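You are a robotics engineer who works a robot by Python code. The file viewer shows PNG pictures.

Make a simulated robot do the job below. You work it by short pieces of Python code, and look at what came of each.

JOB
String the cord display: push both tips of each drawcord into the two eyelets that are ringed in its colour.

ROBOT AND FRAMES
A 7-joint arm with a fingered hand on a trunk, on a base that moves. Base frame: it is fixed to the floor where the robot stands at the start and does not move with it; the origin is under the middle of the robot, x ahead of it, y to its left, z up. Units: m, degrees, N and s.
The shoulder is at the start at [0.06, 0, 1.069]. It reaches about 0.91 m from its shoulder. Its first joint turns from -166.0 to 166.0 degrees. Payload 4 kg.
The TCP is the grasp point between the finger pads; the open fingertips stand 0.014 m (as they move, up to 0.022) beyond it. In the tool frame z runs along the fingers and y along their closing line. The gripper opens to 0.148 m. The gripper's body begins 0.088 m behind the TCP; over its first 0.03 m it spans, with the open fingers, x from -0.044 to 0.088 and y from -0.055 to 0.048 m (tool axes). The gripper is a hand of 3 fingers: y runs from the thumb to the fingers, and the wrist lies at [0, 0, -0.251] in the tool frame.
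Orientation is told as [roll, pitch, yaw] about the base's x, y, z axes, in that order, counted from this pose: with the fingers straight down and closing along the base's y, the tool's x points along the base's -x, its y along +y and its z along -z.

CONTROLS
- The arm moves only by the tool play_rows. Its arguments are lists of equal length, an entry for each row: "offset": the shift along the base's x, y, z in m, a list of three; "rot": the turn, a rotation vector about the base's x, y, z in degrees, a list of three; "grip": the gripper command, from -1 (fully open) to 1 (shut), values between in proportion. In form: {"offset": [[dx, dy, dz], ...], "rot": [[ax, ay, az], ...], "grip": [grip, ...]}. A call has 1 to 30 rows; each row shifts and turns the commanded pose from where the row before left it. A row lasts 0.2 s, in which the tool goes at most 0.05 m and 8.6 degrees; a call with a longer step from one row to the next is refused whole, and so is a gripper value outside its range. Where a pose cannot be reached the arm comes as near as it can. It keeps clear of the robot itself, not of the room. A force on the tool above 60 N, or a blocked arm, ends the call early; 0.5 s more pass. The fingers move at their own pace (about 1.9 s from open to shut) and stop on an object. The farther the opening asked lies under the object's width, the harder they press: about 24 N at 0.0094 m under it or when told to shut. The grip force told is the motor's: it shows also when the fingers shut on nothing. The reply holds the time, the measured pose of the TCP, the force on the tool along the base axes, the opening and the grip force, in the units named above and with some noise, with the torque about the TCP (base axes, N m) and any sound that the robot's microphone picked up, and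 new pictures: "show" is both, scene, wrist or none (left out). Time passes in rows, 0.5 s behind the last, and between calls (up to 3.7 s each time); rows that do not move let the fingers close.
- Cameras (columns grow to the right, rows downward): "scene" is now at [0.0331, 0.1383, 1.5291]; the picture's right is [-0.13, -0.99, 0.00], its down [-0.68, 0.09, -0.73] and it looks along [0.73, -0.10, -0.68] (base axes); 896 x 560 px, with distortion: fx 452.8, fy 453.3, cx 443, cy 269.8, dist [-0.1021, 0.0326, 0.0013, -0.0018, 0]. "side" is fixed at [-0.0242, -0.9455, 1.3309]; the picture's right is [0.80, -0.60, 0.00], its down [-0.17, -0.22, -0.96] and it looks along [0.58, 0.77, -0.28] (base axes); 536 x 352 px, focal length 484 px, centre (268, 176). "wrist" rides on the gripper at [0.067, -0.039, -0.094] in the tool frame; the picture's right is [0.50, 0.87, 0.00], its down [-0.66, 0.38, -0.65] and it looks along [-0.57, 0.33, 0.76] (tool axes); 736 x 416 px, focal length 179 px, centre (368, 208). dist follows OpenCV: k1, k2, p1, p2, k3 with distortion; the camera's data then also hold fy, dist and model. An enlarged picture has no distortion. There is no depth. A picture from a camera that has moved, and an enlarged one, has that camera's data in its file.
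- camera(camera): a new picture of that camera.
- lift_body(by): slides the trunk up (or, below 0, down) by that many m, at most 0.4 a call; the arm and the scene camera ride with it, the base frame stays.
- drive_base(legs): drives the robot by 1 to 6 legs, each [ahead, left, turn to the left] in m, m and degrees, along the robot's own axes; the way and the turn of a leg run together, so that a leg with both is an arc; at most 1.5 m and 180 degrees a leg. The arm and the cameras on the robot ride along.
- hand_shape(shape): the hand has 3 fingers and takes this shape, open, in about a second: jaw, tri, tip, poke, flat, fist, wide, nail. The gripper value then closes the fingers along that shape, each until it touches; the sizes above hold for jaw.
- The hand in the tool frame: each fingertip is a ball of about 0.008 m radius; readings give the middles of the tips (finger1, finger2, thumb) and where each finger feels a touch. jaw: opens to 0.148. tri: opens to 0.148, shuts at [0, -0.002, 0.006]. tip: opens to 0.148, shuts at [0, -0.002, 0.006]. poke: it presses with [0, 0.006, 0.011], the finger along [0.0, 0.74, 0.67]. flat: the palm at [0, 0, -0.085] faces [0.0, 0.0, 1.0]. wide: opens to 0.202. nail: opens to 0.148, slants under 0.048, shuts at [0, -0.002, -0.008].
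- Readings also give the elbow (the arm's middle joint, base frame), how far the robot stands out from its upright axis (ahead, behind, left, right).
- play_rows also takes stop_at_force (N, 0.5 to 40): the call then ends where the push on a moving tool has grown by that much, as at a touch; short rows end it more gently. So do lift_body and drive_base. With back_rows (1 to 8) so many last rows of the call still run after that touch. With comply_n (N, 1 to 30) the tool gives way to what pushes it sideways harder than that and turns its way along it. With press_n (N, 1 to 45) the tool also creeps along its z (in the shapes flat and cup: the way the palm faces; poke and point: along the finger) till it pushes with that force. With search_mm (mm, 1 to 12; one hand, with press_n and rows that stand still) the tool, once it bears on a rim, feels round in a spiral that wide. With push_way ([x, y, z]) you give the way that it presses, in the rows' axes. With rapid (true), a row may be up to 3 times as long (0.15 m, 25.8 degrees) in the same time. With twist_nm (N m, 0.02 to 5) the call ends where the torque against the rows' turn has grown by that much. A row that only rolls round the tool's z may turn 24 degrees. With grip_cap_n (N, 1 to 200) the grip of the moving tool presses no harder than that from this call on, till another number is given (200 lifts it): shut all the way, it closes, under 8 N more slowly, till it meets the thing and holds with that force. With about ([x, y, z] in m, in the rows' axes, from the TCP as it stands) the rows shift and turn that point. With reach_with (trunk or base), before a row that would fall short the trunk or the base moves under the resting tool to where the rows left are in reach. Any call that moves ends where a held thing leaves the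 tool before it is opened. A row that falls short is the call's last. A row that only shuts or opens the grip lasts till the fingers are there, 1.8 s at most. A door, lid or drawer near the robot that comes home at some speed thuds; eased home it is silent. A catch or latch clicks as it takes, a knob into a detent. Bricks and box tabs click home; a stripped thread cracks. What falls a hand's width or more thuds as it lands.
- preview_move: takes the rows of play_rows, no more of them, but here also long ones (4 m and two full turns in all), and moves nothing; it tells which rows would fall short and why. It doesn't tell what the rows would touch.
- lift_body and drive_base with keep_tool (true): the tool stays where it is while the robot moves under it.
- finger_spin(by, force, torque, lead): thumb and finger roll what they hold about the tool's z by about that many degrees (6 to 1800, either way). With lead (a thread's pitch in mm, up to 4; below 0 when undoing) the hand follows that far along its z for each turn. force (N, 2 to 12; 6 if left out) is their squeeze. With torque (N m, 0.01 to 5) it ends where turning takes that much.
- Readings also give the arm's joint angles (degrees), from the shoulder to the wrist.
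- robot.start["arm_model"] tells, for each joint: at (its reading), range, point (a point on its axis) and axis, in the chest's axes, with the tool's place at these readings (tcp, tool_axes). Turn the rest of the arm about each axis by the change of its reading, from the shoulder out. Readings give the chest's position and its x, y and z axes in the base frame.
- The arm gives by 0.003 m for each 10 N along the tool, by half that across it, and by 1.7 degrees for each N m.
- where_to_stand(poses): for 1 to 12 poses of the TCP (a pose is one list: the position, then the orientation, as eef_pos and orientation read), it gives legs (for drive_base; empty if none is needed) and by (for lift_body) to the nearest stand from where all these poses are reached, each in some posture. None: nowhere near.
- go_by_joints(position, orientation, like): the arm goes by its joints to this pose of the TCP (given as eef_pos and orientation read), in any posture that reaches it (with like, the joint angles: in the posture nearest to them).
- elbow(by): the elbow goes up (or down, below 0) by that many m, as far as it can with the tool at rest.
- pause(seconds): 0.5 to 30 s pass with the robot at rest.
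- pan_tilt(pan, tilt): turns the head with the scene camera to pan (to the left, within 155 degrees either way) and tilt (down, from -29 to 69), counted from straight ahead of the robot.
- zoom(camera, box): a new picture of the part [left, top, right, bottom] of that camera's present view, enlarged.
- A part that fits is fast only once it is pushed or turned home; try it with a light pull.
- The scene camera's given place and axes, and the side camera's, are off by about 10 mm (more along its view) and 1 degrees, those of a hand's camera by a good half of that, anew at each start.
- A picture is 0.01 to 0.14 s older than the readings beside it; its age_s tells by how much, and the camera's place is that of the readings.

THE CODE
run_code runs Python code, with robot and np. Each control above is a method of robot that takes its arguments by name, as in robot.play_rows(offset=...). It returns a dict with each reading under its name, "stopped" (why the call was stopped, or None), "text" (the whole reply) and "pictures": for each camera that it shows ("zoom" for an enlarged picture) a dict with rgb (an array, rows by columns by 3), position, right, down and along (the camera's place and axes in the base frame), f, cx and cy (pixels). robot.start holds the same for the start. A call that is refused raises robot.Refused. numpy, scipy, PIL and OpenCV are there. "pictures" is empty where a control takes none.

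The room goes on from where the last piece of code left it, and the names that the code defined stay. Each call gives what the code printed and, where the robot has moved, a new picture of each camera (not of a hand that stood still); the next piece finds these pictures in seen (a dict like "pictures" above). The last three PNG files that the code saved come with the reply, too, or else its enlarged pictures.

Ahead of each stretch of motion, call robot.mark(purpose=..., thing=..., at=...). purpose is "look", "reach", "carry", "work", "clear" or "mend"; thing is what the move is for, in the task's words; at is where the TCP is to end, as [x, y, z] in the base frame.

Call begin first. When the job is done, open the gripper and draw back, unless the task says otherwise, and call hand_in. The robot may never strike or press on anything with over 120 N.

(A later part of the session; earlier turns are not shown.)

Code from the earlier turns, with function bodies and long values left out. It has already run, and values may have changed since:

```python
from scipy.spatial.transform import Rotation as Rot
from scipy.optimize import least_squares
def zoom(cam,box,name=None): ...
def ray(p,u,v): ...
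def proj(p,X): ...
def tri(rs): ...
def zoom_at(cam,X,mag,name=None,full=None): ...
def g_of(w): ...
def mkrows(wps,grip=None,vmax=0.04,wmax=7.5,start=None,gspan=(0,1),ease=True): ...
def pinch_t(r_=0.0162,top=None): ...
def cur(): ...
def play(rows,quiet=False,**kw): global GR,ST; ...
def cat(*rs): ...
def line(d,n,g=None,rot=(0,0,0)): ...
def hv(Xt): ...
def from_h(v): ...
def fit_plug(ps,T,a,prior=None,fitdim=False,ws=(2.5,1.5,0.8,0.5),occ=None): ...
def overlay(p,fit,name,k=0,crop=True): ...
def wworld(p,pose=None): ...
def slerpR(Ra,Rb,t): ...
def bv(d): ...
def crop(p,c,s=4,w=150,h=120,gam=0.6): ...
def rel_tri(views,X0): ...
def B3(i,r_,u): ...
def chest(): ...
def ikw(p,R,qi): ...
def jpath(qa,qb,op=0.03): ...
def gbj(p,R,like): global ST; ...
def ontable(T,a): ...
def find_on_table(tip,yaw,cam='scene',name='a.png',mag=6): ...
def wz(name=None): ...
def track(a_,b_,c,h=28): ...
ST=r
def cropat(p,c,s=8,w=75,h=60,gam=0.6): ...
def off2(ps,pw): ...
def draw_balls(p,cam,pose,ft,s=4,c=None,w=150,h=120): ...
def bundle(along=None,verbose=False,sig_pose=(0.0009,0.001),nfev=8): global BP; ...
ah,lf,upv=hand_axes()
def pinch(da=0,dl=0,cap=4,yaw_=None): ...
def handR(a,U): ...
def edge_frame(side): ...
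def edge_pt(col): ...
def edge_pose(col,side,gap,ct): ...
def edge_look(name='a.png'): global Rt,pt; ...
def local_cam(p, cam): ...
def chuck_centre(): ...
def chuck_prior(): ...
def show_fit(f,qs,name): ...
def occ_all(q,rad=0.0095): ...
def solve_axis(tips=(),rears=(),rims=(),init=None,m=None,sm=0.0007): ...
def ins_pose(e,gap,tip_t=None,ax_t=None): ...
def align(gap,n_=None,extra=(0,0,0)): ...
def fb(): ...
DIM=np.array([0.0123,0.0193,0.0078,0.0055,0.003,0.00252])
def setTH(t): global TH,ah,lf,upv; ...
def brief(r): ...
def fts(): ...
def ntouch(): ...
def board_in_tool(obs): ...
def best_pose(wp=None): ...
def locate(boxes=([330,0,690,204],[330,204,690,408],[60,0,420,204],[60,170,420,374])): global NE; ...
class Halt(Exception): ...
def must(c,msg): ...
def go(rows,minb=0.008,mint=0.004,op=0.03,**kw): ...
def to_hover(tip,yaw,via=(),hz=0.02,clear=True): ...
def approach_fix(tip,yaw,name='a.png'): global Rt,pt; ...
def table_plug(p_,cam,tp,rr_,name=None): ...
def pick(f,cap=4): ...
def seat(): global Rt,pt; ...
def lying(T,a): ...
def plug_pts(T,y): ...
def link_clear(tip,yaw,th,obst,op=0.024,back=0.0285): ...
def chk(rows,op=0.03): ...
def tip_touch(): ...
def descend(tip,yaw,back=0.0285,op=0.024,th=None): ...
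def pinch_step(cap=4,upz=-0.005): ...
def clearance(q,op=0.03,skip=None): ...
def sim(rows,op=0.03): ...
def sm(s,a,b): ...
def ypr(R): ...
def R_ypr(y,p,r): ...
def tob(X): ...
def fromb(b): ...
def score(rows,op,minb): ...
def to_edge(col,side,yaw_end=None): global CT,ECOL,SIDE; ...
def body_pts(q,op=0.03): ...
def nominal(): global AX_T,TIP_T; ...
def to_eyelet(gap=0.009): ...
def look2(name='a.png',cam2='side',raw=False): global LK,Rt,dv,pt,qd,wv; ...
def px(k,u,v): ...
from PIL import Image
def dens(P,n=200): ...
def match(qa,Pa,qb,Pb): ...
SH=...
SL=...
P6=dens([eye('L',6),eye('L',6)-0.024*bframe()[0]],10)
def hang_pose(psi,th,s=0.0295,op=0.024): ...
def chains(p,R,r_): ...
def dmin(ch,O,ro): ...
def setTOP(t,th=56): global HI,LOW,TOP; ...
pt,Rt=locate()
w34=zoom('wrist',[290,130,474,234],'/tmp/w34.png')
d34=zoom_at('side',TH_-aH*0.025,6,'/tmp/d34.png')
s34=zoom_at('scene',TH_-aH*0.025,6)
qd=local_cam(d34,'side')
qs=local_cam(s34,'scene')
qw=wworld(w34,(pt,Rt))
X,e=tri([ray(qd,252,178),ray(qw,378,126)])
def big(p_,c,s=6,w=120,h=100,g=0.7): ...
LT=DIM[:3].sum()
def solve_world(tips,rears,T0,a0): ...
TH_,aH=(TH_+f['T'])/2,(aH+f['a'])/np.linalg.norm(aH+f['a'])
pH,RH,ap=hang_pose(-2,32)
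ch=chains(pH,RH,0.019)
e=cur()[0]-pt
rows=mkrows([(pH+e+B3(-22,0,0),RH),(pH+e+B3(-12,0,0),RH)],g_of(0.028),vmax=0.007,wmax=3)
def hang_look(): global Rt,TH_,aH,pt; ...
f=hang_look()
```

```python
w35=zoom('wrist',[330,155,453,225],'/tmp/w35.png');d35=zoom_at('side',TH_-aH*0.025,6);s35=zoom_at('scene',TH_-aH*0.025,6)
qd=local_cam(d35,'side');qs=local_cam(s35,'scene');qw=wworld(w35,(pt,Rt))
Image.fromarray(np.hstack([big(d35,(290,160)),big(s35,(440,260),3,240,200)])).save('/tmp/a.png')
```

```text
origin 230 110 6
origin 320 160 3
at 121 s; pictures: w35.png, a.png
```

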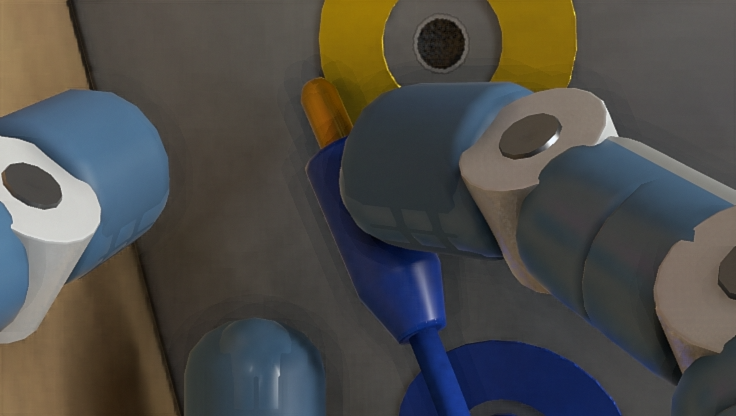

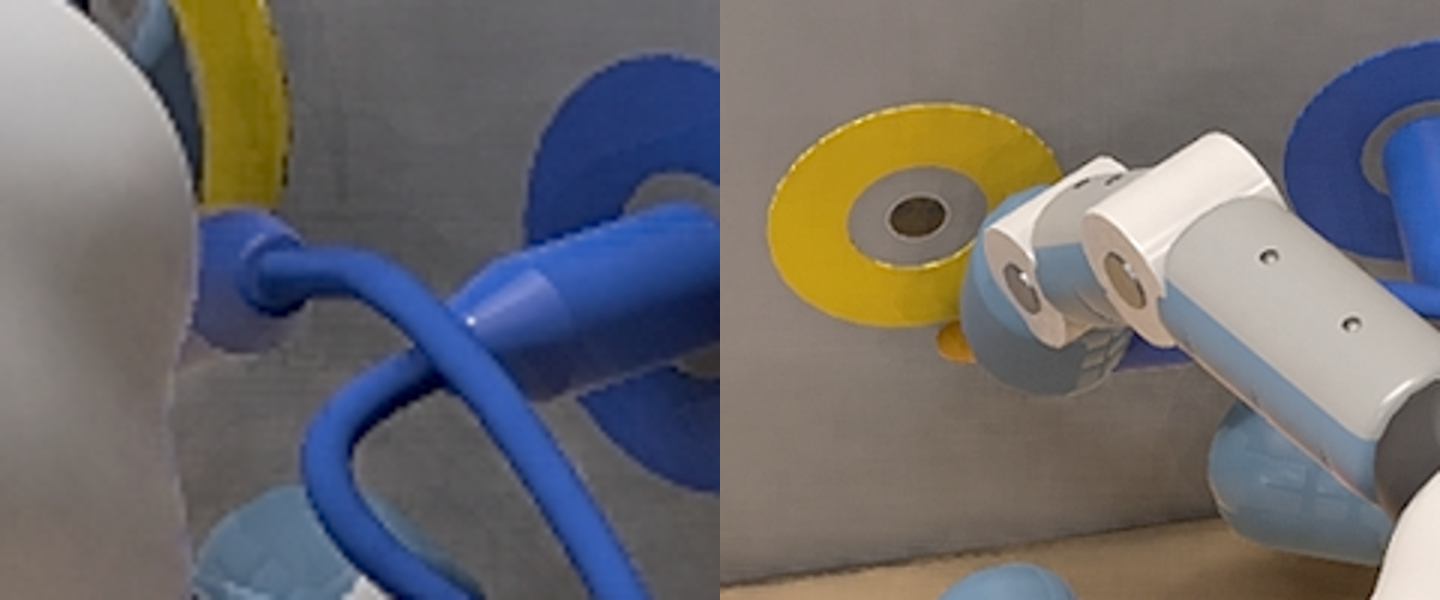

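```python
TH_,aH=solve_world([(qs,(320+(936-720)/3,160+341/3)),(qw,(314,79))],[(qd,(230+277/6,110+272/6)),(qw,(421,328))],TH_,aH)
f=fit_plug([qd,qs,qw],TH_,aH,ws=(1.2,0.8,0.5));print(tob(f['T']),bv(f['a'])/1000,f['n'],f['inl'],tob(f['T']-f['a']*0.0295))
print('in hand',hv(Rt.T@(TH_-pt)),hv(Rt.T@(TH_-aH*0.0295-pt)))
for psi in(-15,-8,0):
  for th in(32,38):
    pH,RH,ap=hang_pose(psi,th);ch=chains(pH,RH,0.019);print(psi,th,bv(pH-pt),np.degrees(Rot.from_matrix(RH@Rt.T).magnitude()).round(),dmin(ch,P6,0.0056),[tob(ch[1][k]).round(3) for k in(0,5,13,21)])
print([tob(chains(pt,Rt,0.0216)[1][k]).round(3) for k in(0,5,13,21)])
Image.fromarray(np.hstack([overlay(q,f,None,k)[:480,:600] for k,q in enumerate((qd,qs,qw))])[::1,::1]).resize((1350,360)).save('/tmp/a.png')
```

```text
tip [0.0033 0.0632 0.8412] axis [ 0.3878 -0.8401 -0.3792] grip pt [0.0148 0.088  0.8524] res [ 0.   0.3  0.2  0.2 -0.1 -0.   0.2  0.1 -0.2]
[0.0029 0.064  0.8406] [ 0.4076 -0.8157 -0.4106] 100 71 [0.0149 0.0881 0.8527]
in hand [ 25.1 -13.4 -10.3] [ -3.3  -5.4 -10.6]
-15 32 [10.6  1.9  9. ] 2.0 [31.9, 4.1, 43.8] [array([0.012, 0.099, 0.84 ]), array([0.019, 0.119, 0.839]), array([0.043, 0.144, 0.844]), array([0.083, 0.155, 0.862])]
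-15 38 [10.7  2.7  9.6] 7.0 [31.9, 3.4, 42.4] [array([0.011, 0.099, 0.84 ]), array([0.017, 0.119, 0.839]), array([0.038, 0.147, 0.846]), array([0.076, 0.16 , 0.867])]
-8 32 [10.6  1.6  9.4] 9.0 [30.3, 8.5, 44.6] [array([0.012, 0.098, 0.839]), array([0.019, 0.117, 0.835]), array([0.043, 0.143, 0.837]), array([0.083, 0.156, 0.854])]
-8 38 [10.7  2.5  9.9] 11.0 [30.3, 7.8, 43.1] [array([0.011, 0.098, 0.839]), array([0.017, 0.117, 0.835]), array([0.038, 0.145, 0.839]), array([0.076, 0.162, 0.858])]
0 32 [10.6  1.4  9.8] 17.0 [27.9, 13.5, 45.2] [array([0.012, 0.096, 0.838]), array([0.019, 0.114, 0.831]), array([0.043, 0.14 , 0.83 ]), array([0.083, 0.155, 0.845])]
0 38 [10.7  2.3 10.3] 18.0 [27.8, 12.9, 43.7] [array([0.011, 0.096, 0.838]), array([0.017, 0.115, 0.831]), array([0.038, 0.143, 0.831]), array([0.076, 0.162, 0.848])]
[array([0.022, 0.1  , 0.831]), array([0.03 , 0.119, 0.83 ]), array([0.053, 0.143, 0.837]), array([0.094, 0.152, 0.856])]
at 121 s; pictures: a.png
```

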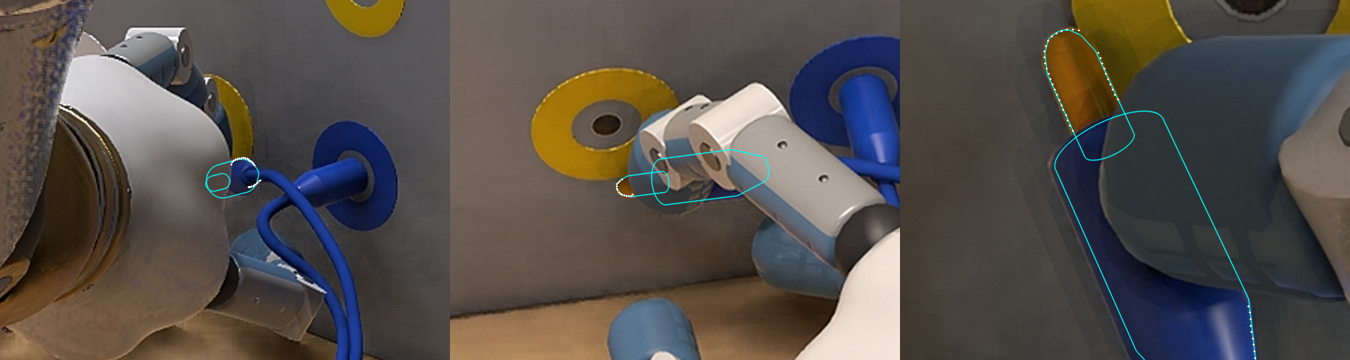

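```python
TH_,aH=(TH_+f['T'])/2,(aH+f['a'])/np.linalg.norm(aH+f['a'])
pH,RH,ap=hang_pose(-2,33);e=cur()[0]-pt;p,R=cur()
rows=mkrows([(pH+e+B3(-9,0,0),slerpR(R,RH,0.7)),(pH+e+B3(-1.0,0,1),RH)],g_of(0.028),vmax=0.005,wmax=3)
r=go(rows,minb=-0.002,mint=0.002,op=0.028,stop_at_force=3);fts()
pt,Rt=locate();print(NE,'cmd-true',bv(cur()[0]-pt));print('balls',[tob(pt+Rt@x).round(4) for x in np.array(ST['fingertips'])])
w35=zoom('wrist',[330,155,453,225],'/tmp/w35.png');d35=zoom_at('side',TH_-aH*0.025,6);s35=zoom_at('scene',TH_-aH*0.025,6)
qd=local_cam(d35,'side');qs=local_cam(s35,'scene');qw=wworld(w35,(pt,Rt))
Image.fromarray(np.hstack([big(d35,(290,160)),big(s35,(440,260),3,240,200)])).save('/tmp/a.png')
```

```text
rows 6 clear board 0.000 table 0.017 ik True min|q6| 21 end [53, 88, 63, 104, -38, -21, 16]
t 123.2 tcp [0.8881, 0.0159, 0.8518] F [-1.3, -1.0, -0.3] grip 0.0269 0.1 q [53, 87, 62, 104, -37, -22, 16]
  tips [[-1, -20, -2], [-2, 19, -2], [18, 0, 25]] touch [None, [4, 16, -10], None]
9 cmd-true [-0.2  0.1  0.4]
balls [array([0.0109, 0.0795, 0.8716]), array([0.0106, 0.0979, 0.8375]), array([0.0282, 0.0639, 0.841 ])]
origin 230 110 6
origin 320 160 3
at 123 s; pictures: scene, wrist, side, w35.png, a.png
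```

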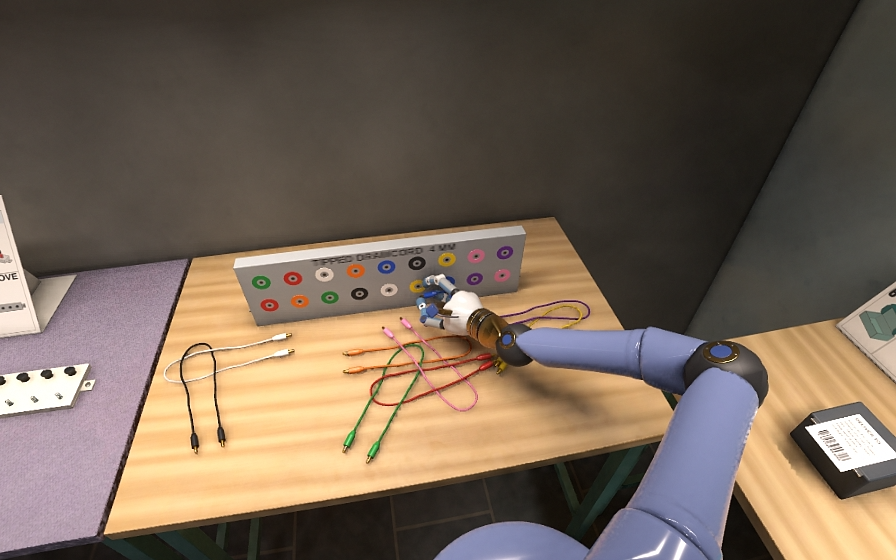

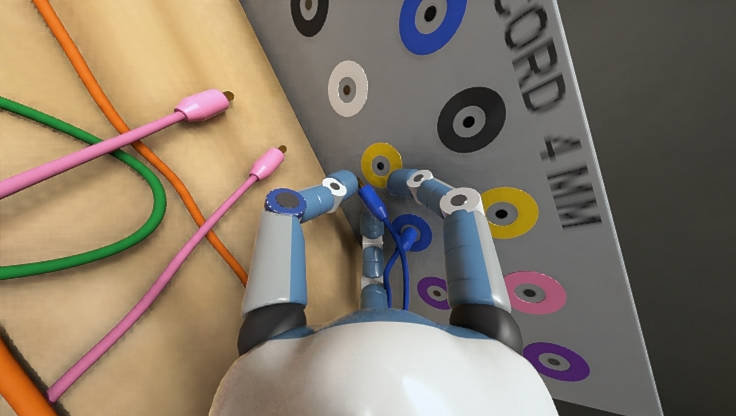

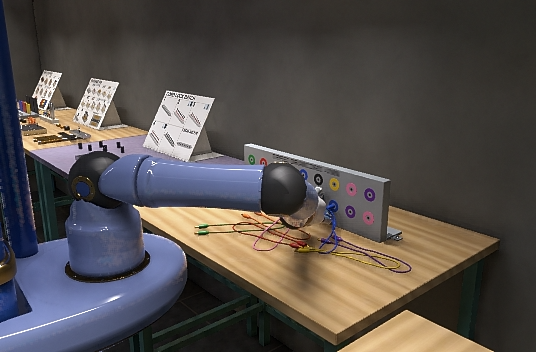

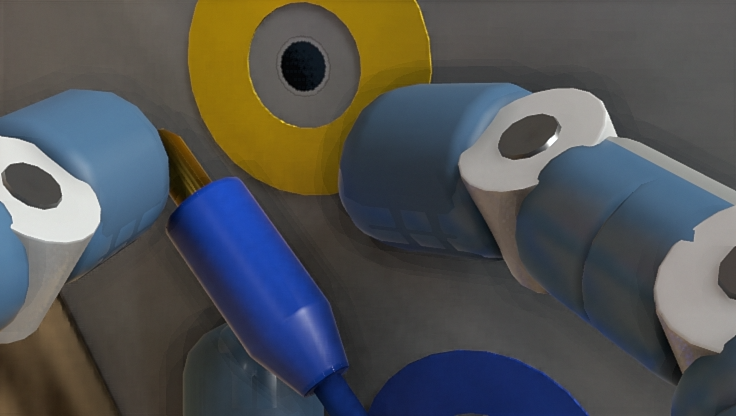

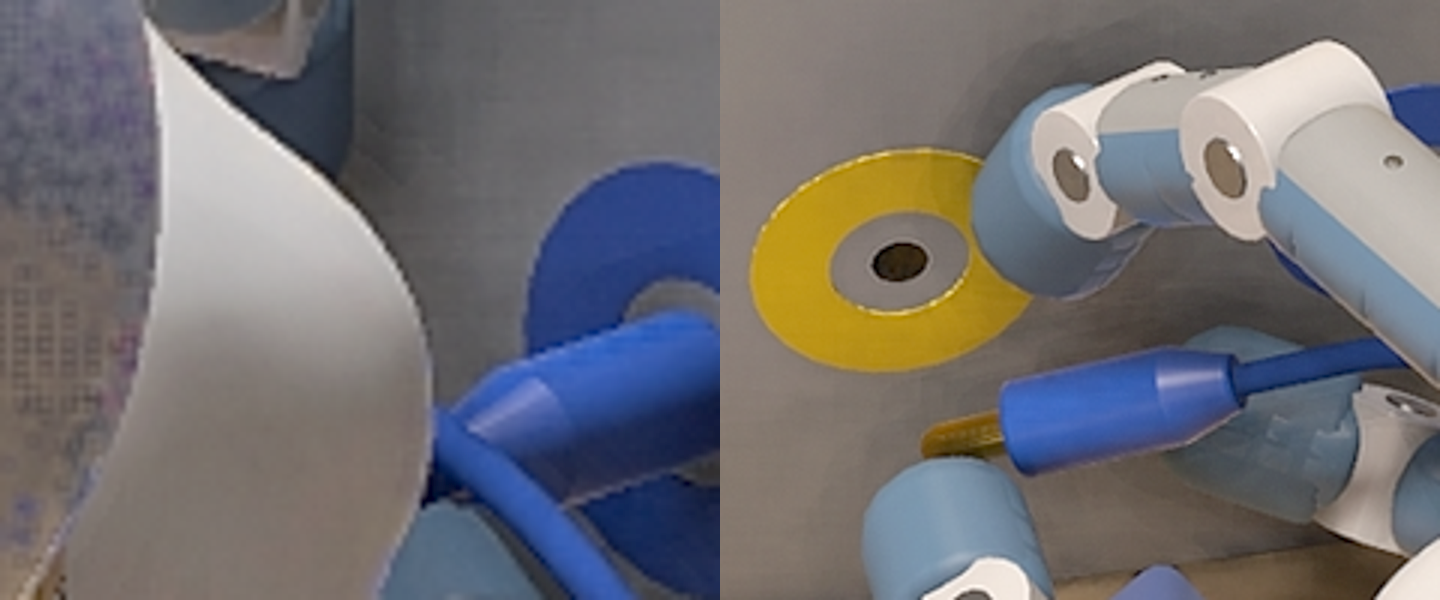

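```python
TH_,aH=solve_world([(qs,(320+(921-720)/3,160+444/3)),(qw,(160,130))],[(qs,(320+(1238-720)/3,160+381/3)),(qw,(328,380))],TH_,aH)
f=fit_plug([qs,qw],TH_,aH,ws=(1.2,0.8,0.5));print(tob(f['T']),bv(f['a'])/1000,f['n'],f['inl'],tob(f['T']-f['a']*0.0295))
print('in hand',[hv(Rt.T@(f['T']-f['a']*s-pt)) for s in(0,0.0123,0.029,0.0394)])
Image.fromarray(np.hstack([overlay(q,f,None,k)[:480,:600] for k,q in enumerate((qs,qw))])[::1,::1]).resize((900,360)).save('/tmp/a.png')
```

```text
tip [0.0167 0.0617 0.8449] axis [ 0.2071 -0.9282 -0.3092] grip pt [0.0228 0.0891 0.854 ] res [-0.   0.3  0.2  0.2 -0.2 -0.2 -0.2 -0.2  0.1]
[0.015  0.0621 0.8425] [ 0.2494 -0.8911 -0.3792] 210 164 [0.0224 0.0884 0.8536]
in hand [array([23.5, -1.9, 13.6]), array([11.4, -0.9, 11.7]), array([-5.1,  0.4,  9.1]), array([-15.3,   1.2,   7.5])]
at 123 s; pictures: a.png
```

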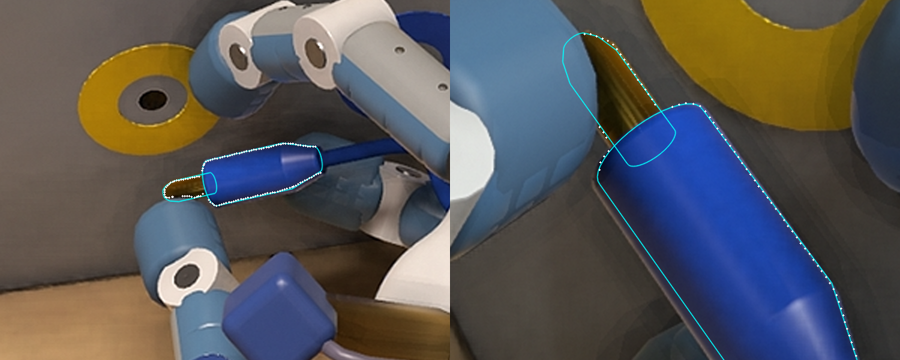

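```python
TH_,aH=f['T'],f['a']
d=Rt@from_h([-5.5,0,3.5])/1000
r=play(line(d,2,g_of(0.022)),grip_cap_n=5);fts()
def hang_look():
    global pt,Rt,TH_,aH
    pt,Rt=locate();print(NE,'cmd-true',bv(cur()[0]-pt))
    w_=zoom('wrist',[330,155,453,225]);s_=zoom_at('scene',TH_-aH*0.025,6)
    qs_=[local_cam(s_,'scene'),wworld(w_,(pt,Rt))]
    f=fit_plug(qs_,TH_,aH,ws=(4,3,2,1.2,0.8,0.5));print(tob(f['T']),bv(f['a'])/1000,f['n'],f['inl'],'grip',tob(f['T']-f['a']*0.0295))
    print('in hand',[hv(Rt.T@(f['T']-f['a']*s-pt)) for s in(0,0.0123,0.029,0.0394)])
    Image.fromarray(np.hstack([overlay(q,f,None,k)[:480,:600] for k,q in enumerate(qs_)])).resize((900,360)).save('/tmp/a.png');return f
f=hang_look()
```

```text
t 123.9 tcp [0.8824, 0.0124, 0.854] F [-0.5, 0.4, 0.7] grip 0.0216 0.0 q [54, 86, 62, 105, -37, -22, 16]
  tips [[-1, -16, -1], [0, 16, 0], [16, 0, 22]] touch []
9 cmd-true [ 0.1 -0.  -0.1]
[0.0343 0.0628 0.8594] [-0.1979 -0.9789  0.0506] 145 89 grip [0.0284 0.0917 0.858 ]
in hand [array([ 14. , -16.3,  24.3]), array([  5.4, -10.1,  17.9]), array([-6.2, -1.8,  9.3]), array([-13.4,   3.4,   3.9])]
at 124 s; pictures: scene, wrist, side, a.png
```

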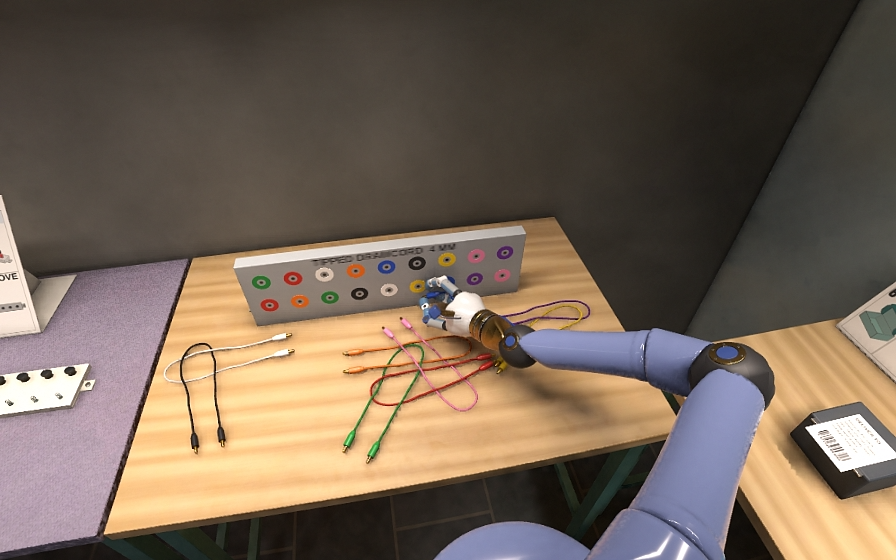

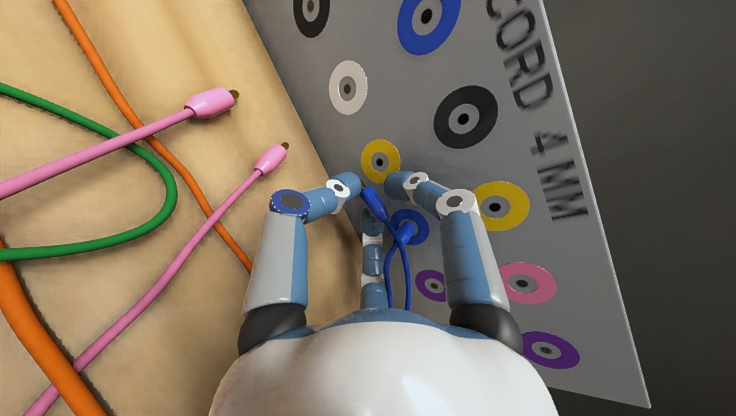

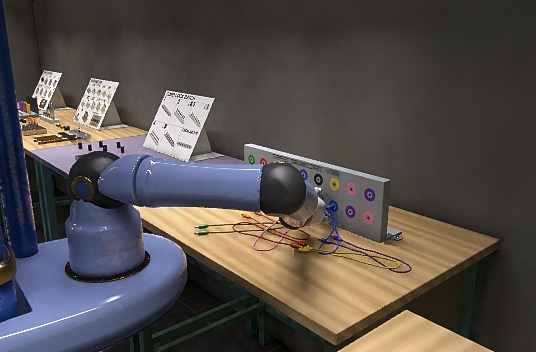

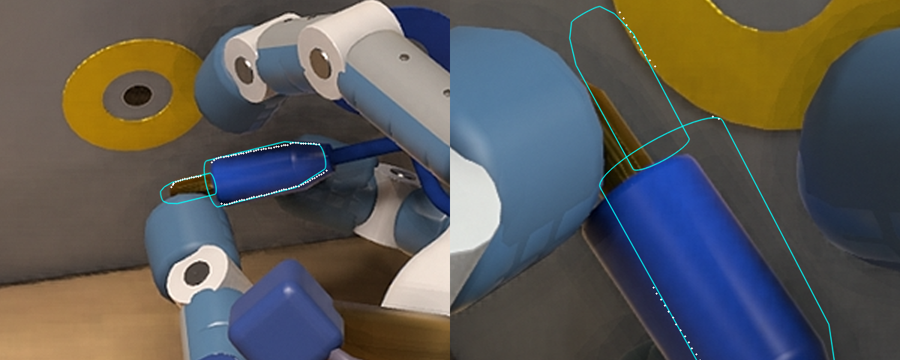

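```python
TH_=pt+Rt@(pinch_t()+from_h([23.5,-1.9,12])/1000);aH=Rt@from_h([28.6,-2.3,3]);aH/=np.linalg.norm(aH)
w_=zoom('wrist',[330,155,453,225]);s_=zoom_at('scene',TH_-aH*0.025,6)
qs_=[local_cam(s_,'scene'),wworld(w_,(pt,Rt))]
f=fit_plug(qs_,TH_,aH,ws=(2,1.2,0.8,0.5));print(tob(f['T']),bv(f['a'])/1000,f['n'],f['inl'],'grip',tob(f['T']-f['a']*0.0295))
print('in hand',[hv(Rt.T@(f['T']-f['a']*s-pt)) for s in(0,0.0123,0.029,0.0394)])
Image.fromarray(np.hstack([overlay(q,f,None,k)[:480,:600] for k,q in enumerate(qs_)])).resize((900,360)).save('/tmp/a.png')
w2=zoom('wrist',[290,190,500,320],'/tmp/b.png');Image.fromarray(s_['rgb']).save('/tmp/c.png')
```

```text
[0.0189 0.0666 0.8443] [ 0.2073 -0.9173 -0.3399] 189 119 grip [0.0251 0.0937 0.8543]
in hand [array([23.4, -1.1, 11.6]), array([11.5,  0.4,  9.2]), array([-4.8,  2.5,  6. ]), array([-14.9,   3.8,   4. ])]
at 124 s; pictures: a.png, b.png, c.png
```

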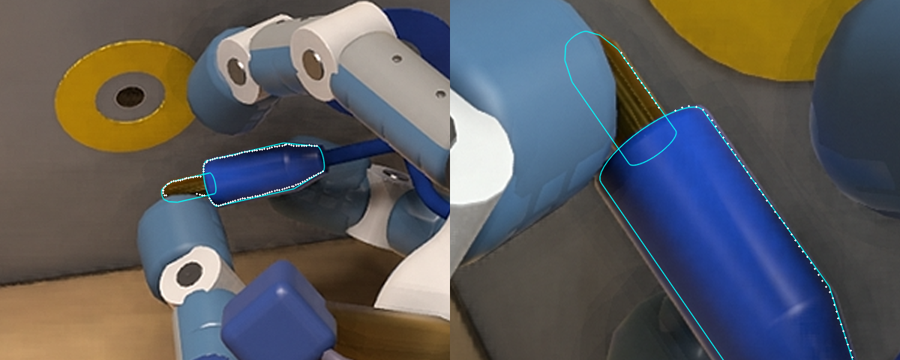

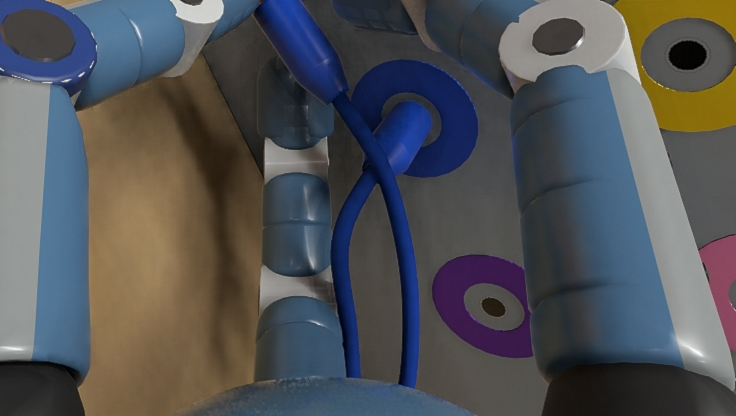

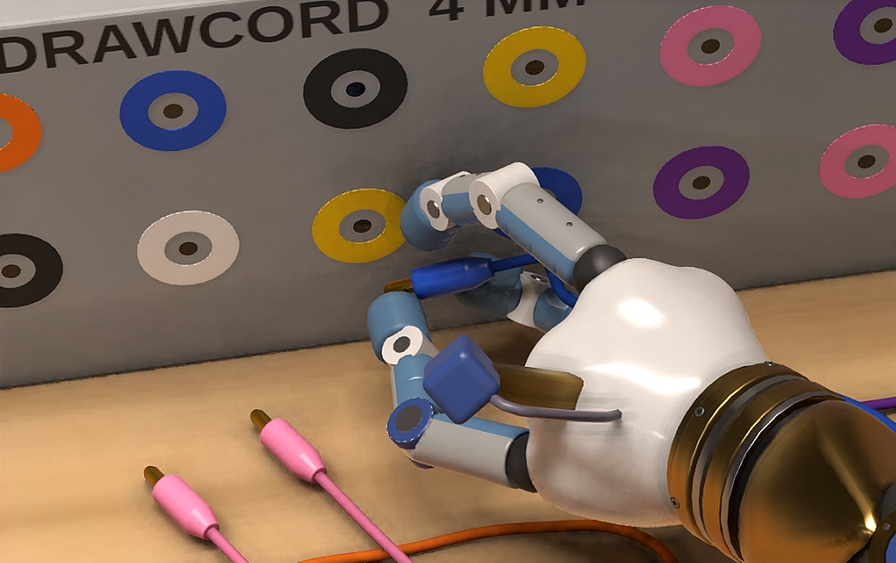

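```python
rows=cat(line(Rt@from_h([0,0,3])/1000,1,g_of(0.036)),line([0,0,0],1,g_of(0.036)),line(Rt@from_h([-6.5,0,0])/1000,2,g_of(0.036)))
r=play(rows);fts()
pt,Rt=locate();print(NE,'cmd-true',bv(cur()[0]-pt))
w_=zoom('wrist',[330,155,453,225],'/tmp/b.png');s_=zoom_at('scene',TH_-aH*0.025,6)
qs_=[local_cam(s_,'scene'),wworld(w_,(pt,Rt))]
c=proj(qs_[0],f['T']-f['a']*0.02)[0];Image.fromarray(big(s_,c,3,240,200)).save('/tmp/a.png')
```

```text
t 125.1 tcp [0.8767, 0.0069, 0.8565] F [-0.1, 0.6, -0.1] grip 0.0362 0.0 q [55, 86, 62, 106, -37, -22, 16]
  tips [[-3, -23, -4], [-3, 22, -4], [19, 0, 28]] touch []
9 cmd-true [-0.3  0.5 -0.6]
origin 316 179 3
at 125 s; pictures: scene, wrist, side, b.png, a.png
```

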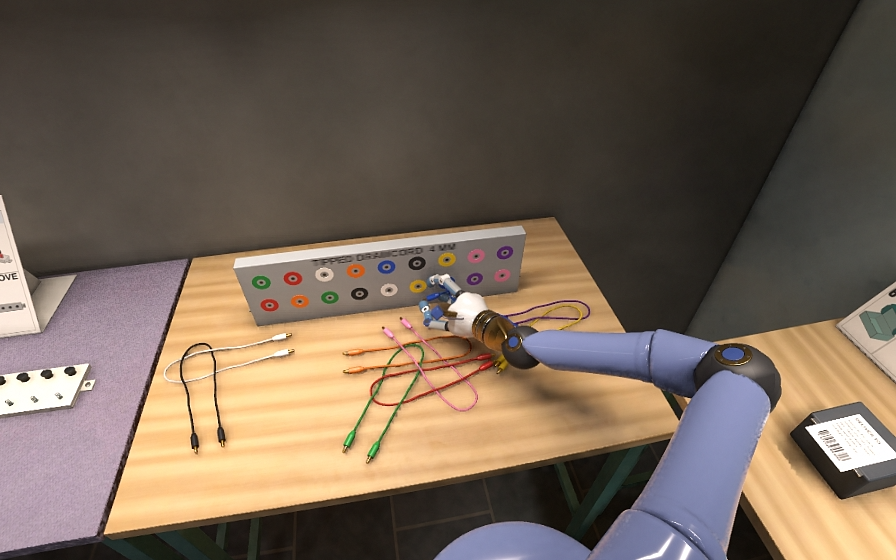

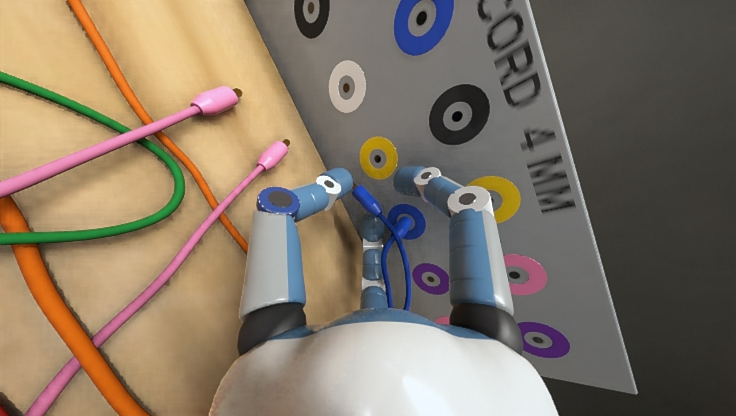

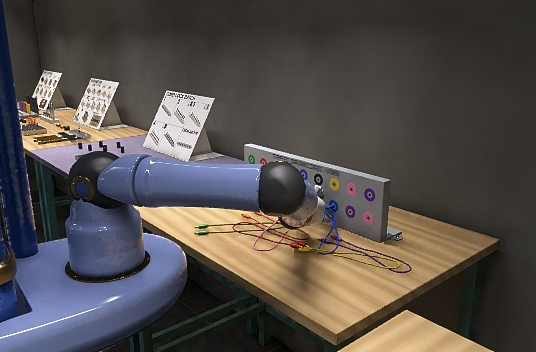

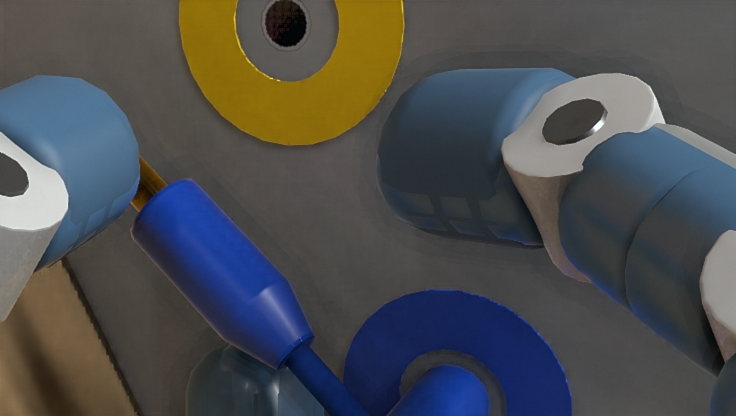

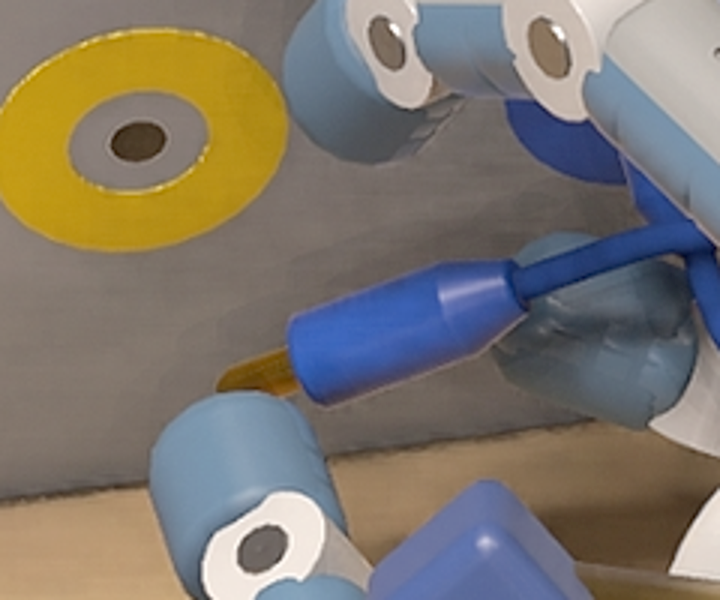

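```python
qs,qw=qs_
TH_,aH=solve_world([(qs,(316+217/3,179+388/3))],[(qs,(316+520/3,179+286/3)),(qw,(296,352))],TH_,aH)
f=fit_plug(qs_,TH_,aH,ws=(2,1.2,0.8,0.5));print(tob(f['T']),bv(f['a'])/1000,f['n'],f['inl'],'grip',tob(f['T']-f['a']*0.0295))
print('in hand',[hv(Rt.T@(f['T']-f['a']*s-pt)) for s in(0,0.0123,0.029,0.0394)])
print('balls',[tob(pt+Rt@x).round(4) for x in np.array(ST['fingertips'])],'gravity in hand',np.round([-(Rt@x)[2] for x in(ah,lf,upv)],2))
Image.fromarray(np.hstack([overlay(q,f,None,k)[:480,:600] for k,q in enumerate(qs_)])).resize((900,360)).save('/tmp/a.png')
d36=zoom_at('side',fromb(np.array([0.07,0.16,0.84])),6,'/tmp/b.png');w2=zoom('wrist',[290,190,500,320],'/tmp/c.png')
```

```text
tip [0.0215 0.0675 0.838 ] axis [ 0.1439 -0.8988 -0.4141] grip pt [0.0257 0.094  0.8502] res [ 0.  -0.   0.  -0.2 -0.1  0.   0.2]
[0.0208 0.0679 0.8358] [ 0.157  -0.8665 -0.4739] 182 133 grip [0.0254 0.0935 0.8498]
in hand [array([31.5,  7.8, 11.6]), array([19.6,  7.5,  8.6]), array([3.4, 7.2, 4.5]), array([-6.7,  7.1,  1.9])]
balls [array([0.0198, 0.0872, 0.8808]), array([0.02  , 0.1077, 0.8408]), array([0.0405, 0.0686, 0.8454])] gravity in hand [0.43 0.89 0.18]
at 125 s; pictures: a.png, b.png, c.png
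```

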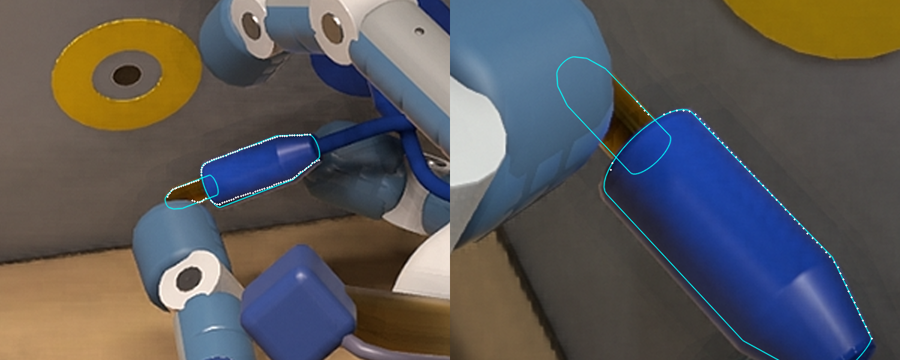

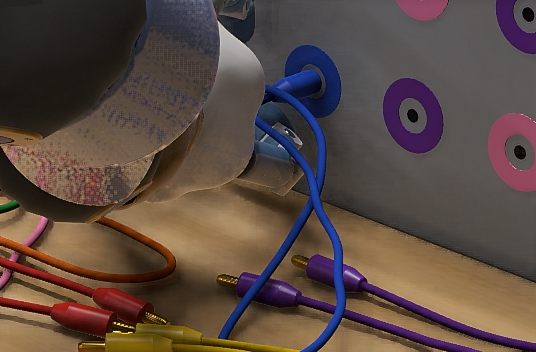

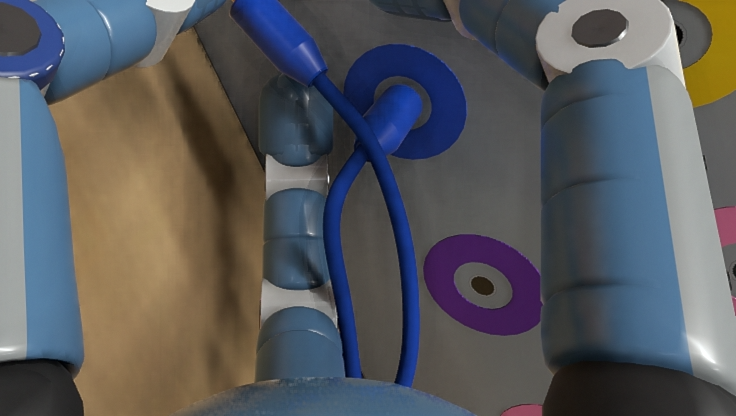

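```python
robot.mark(purpose='mend',thing='blue drawcord tip, gripped where it hangs',at=(cur()[0]+Rt@from_h([2.5,1.5,0])/1000).tolist())
rows=cat(line(Rt@from_h([2.5,1.5,0])/1000,1,g_of(0.028)),line([0,0,0],1,g_of(0.02)),line([0,0,0],1,1.0),line([0,0,0],2,1.0))
r=play(rows,grip_cap_n=5);fts()
pt,Rt=locate();print(NE,'cmd-true',bv(cur()[0]-pt))
w_=zoom('wrist',[330,155,453,225],'/tmp/b.png');s_=zoom_at('scene',TH_-aH*0.025,6)
qs_=[local_cam(s_,'scene'),wworld(w_,(pt,Rt))]
c=proj(qs_[0],f['T']-f['a']*0.02)[0];Image.fromarray(big(s_,c,3,240,200)).save('/tmp/a.png')
```

```text
t 127.1 tcp [0.8763, 0.0088, 0.8541] F [1.0, 0.0, -0.1] grip 0.007 5.2 q [55, 86, 62, 106, -37, -22, 16]
  tips [[1, -12, 2], [2, 10, 3], [8, -1, 14]] touch [[4, -6, 2], [2, 4, 1], [8, 0, 7]]
9 cmd-true [ 0.4  0.2 -0.6]
origin 315 185 3
at 127 s; pictures: scene, wrist, side, b.png, a.png
```

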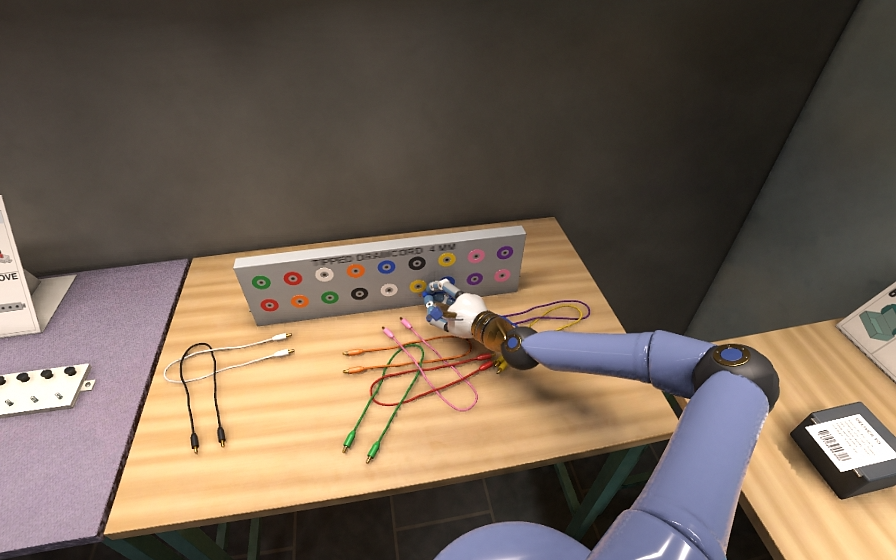

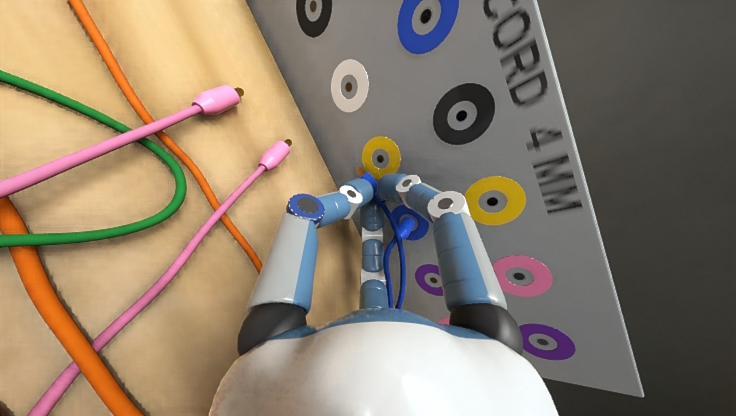

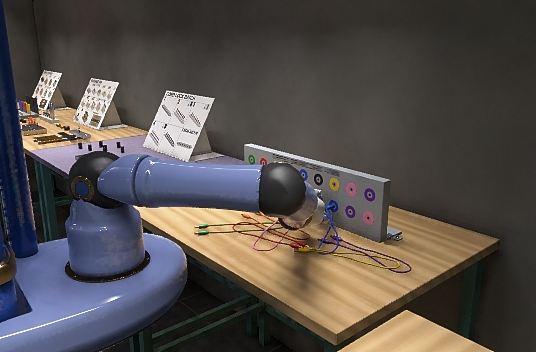

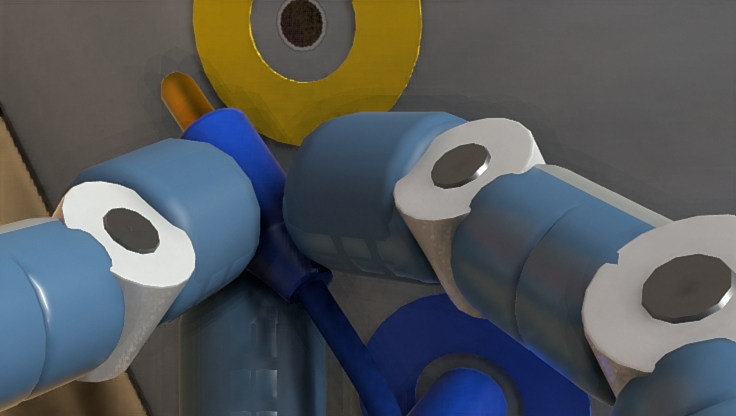

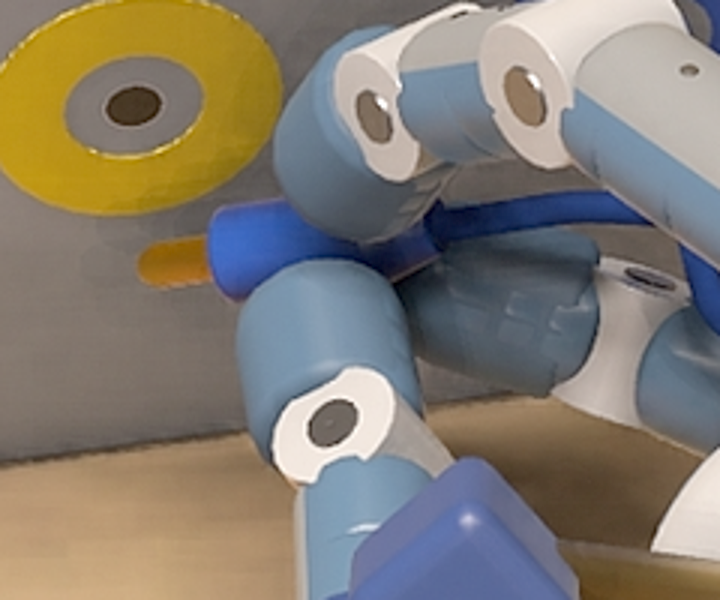

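```python
qs,qw=qs_
TH_,aH=solve_world([(qs,(315+137/3,185+265/3)),(qw,(170,75))],[(qs,(315+437/3,185+228/3)),(qw,(309,287))],TH_,aH)
f=fit_plug(qs_,TH_,aH,ws=(1.2,0.8,0.5));print(tob(f['T']),bv(f['a'])/1000,f['n'],f['inl'],'grip',tob(f['T']-f['a']*0.0295))
print('in hand',[hv(Rt.T@(f['T']-f['a']*s-pt)) for s in(0,0.0123,0.029,0.0394)])
print('in hand (clicks)',[hv(Rt.T@(TH_-aH*s-pt)) for s in(0,0.0123,0.029,0.0394)])
print([hv(np.array(x)) for x in ST['fingertips']],[hv(np.array(x)) for x in ST['touch']])
Image.fromarray(np.hstack([overlay(q,f,None,k)[:480,:600] for k,q in enumerate(qs_)])).resize((900,360)).save('/tmp/a.png')
```

```text
tip [0.0092 0.0605 0.8412] axis [ 0.3455 -0.8676 -0.3576] grip pt [0.0194 0.0861 0.8518] res [-0.   0.2  0.5  0.5 -0.2 -0.1 -0.4 -0.4 -0. ]
[0.0086 0.0612 0.8407] [ 0.417  -0.8121 -0.4083] 117 96 grip [0.0209 0.0852 0.8527]
in hand [array([37.6, -1.3,  1.4]), array([25.3, -1.1,  1.7]), array([ 8.6, -0.9,  2.1]), array([-1.8, -0.7,  2.4])]
in hand (clicks) [array([37.8, -2.2,  2.1]), array([25.5, -1.1,  1.4]), array([8.9, 0.3, 0.6]), array([-1.4,  1.2,  0. ])]
[array([  1.1, -12.3,   1.7]), array([1.8, 9.5, 2.9]), array([ 8.4, -0.6, 13.7])] [array([ 3.7, -6.4,  1.5]), array([2.3, 4. , 1.4]), array([ 8.5, -0.2,  6.8])]
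at 127 s; pictures: a.png
```

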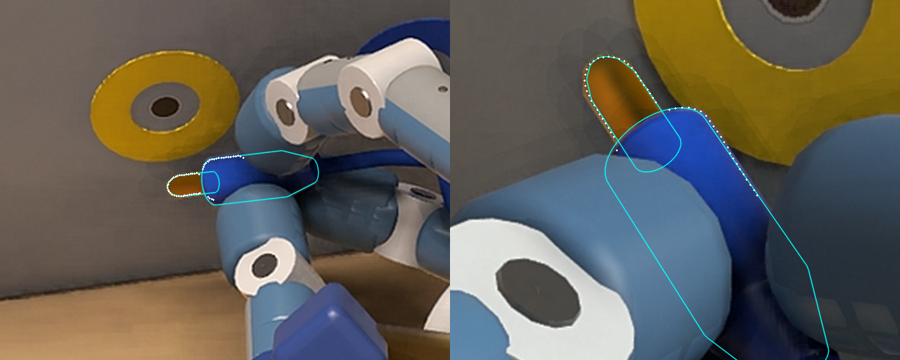

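```python
rows=cat(line([0,0,0],1,g_of(0.017)),line(Rt@from_h([4,-1,-3.5])/1000,2,g_of(0.017)))
r=play(rows);fts()
def hang_look(tip0,ax0):
    global pt,Rt,TH_,aH,qs_,s_
    pt,Rt=locate();print(NE,'cmd-true',bv(cur()[0]-pt))
    TH_=pt+Rt@(pinch_t()+from_h(tip0)/1000);aH=Rt@from_h(ax0);aH/=np.linalg.norm(aH)
    w_=zoom('wrist',[330,155,453,225],'/tmp/b.png');s_=zoom_at('scene',TH_-aH*0.025,6)
    qs_=[local_cam(s_,'scene'),wworld(w_,(pt,Rt))]
    c=proj(qs_[0],TH_-aH*0.02)[0];Image.fromarray(big(s_,c,3,240,200)).save('/tmp/a.png')
hang_look([29,0,7],[1,0,0])
```

```text
t 128.6 tcp [0.8831, 0.012, 0.8537] F [0.1, 0.0, 0.1] grip 0.0167 0.1 q [54, 87, 62, 105, -37, -22, 16]
  tips [[0, -15, -1], [0, 15, 0], [14, 0, 21]] touch []
9 cmd-true [-0.6 -0.1 -0.1]
origin 315 181 3
at 129 s; pictures: scene, wrist, side, b.png, a.png
```

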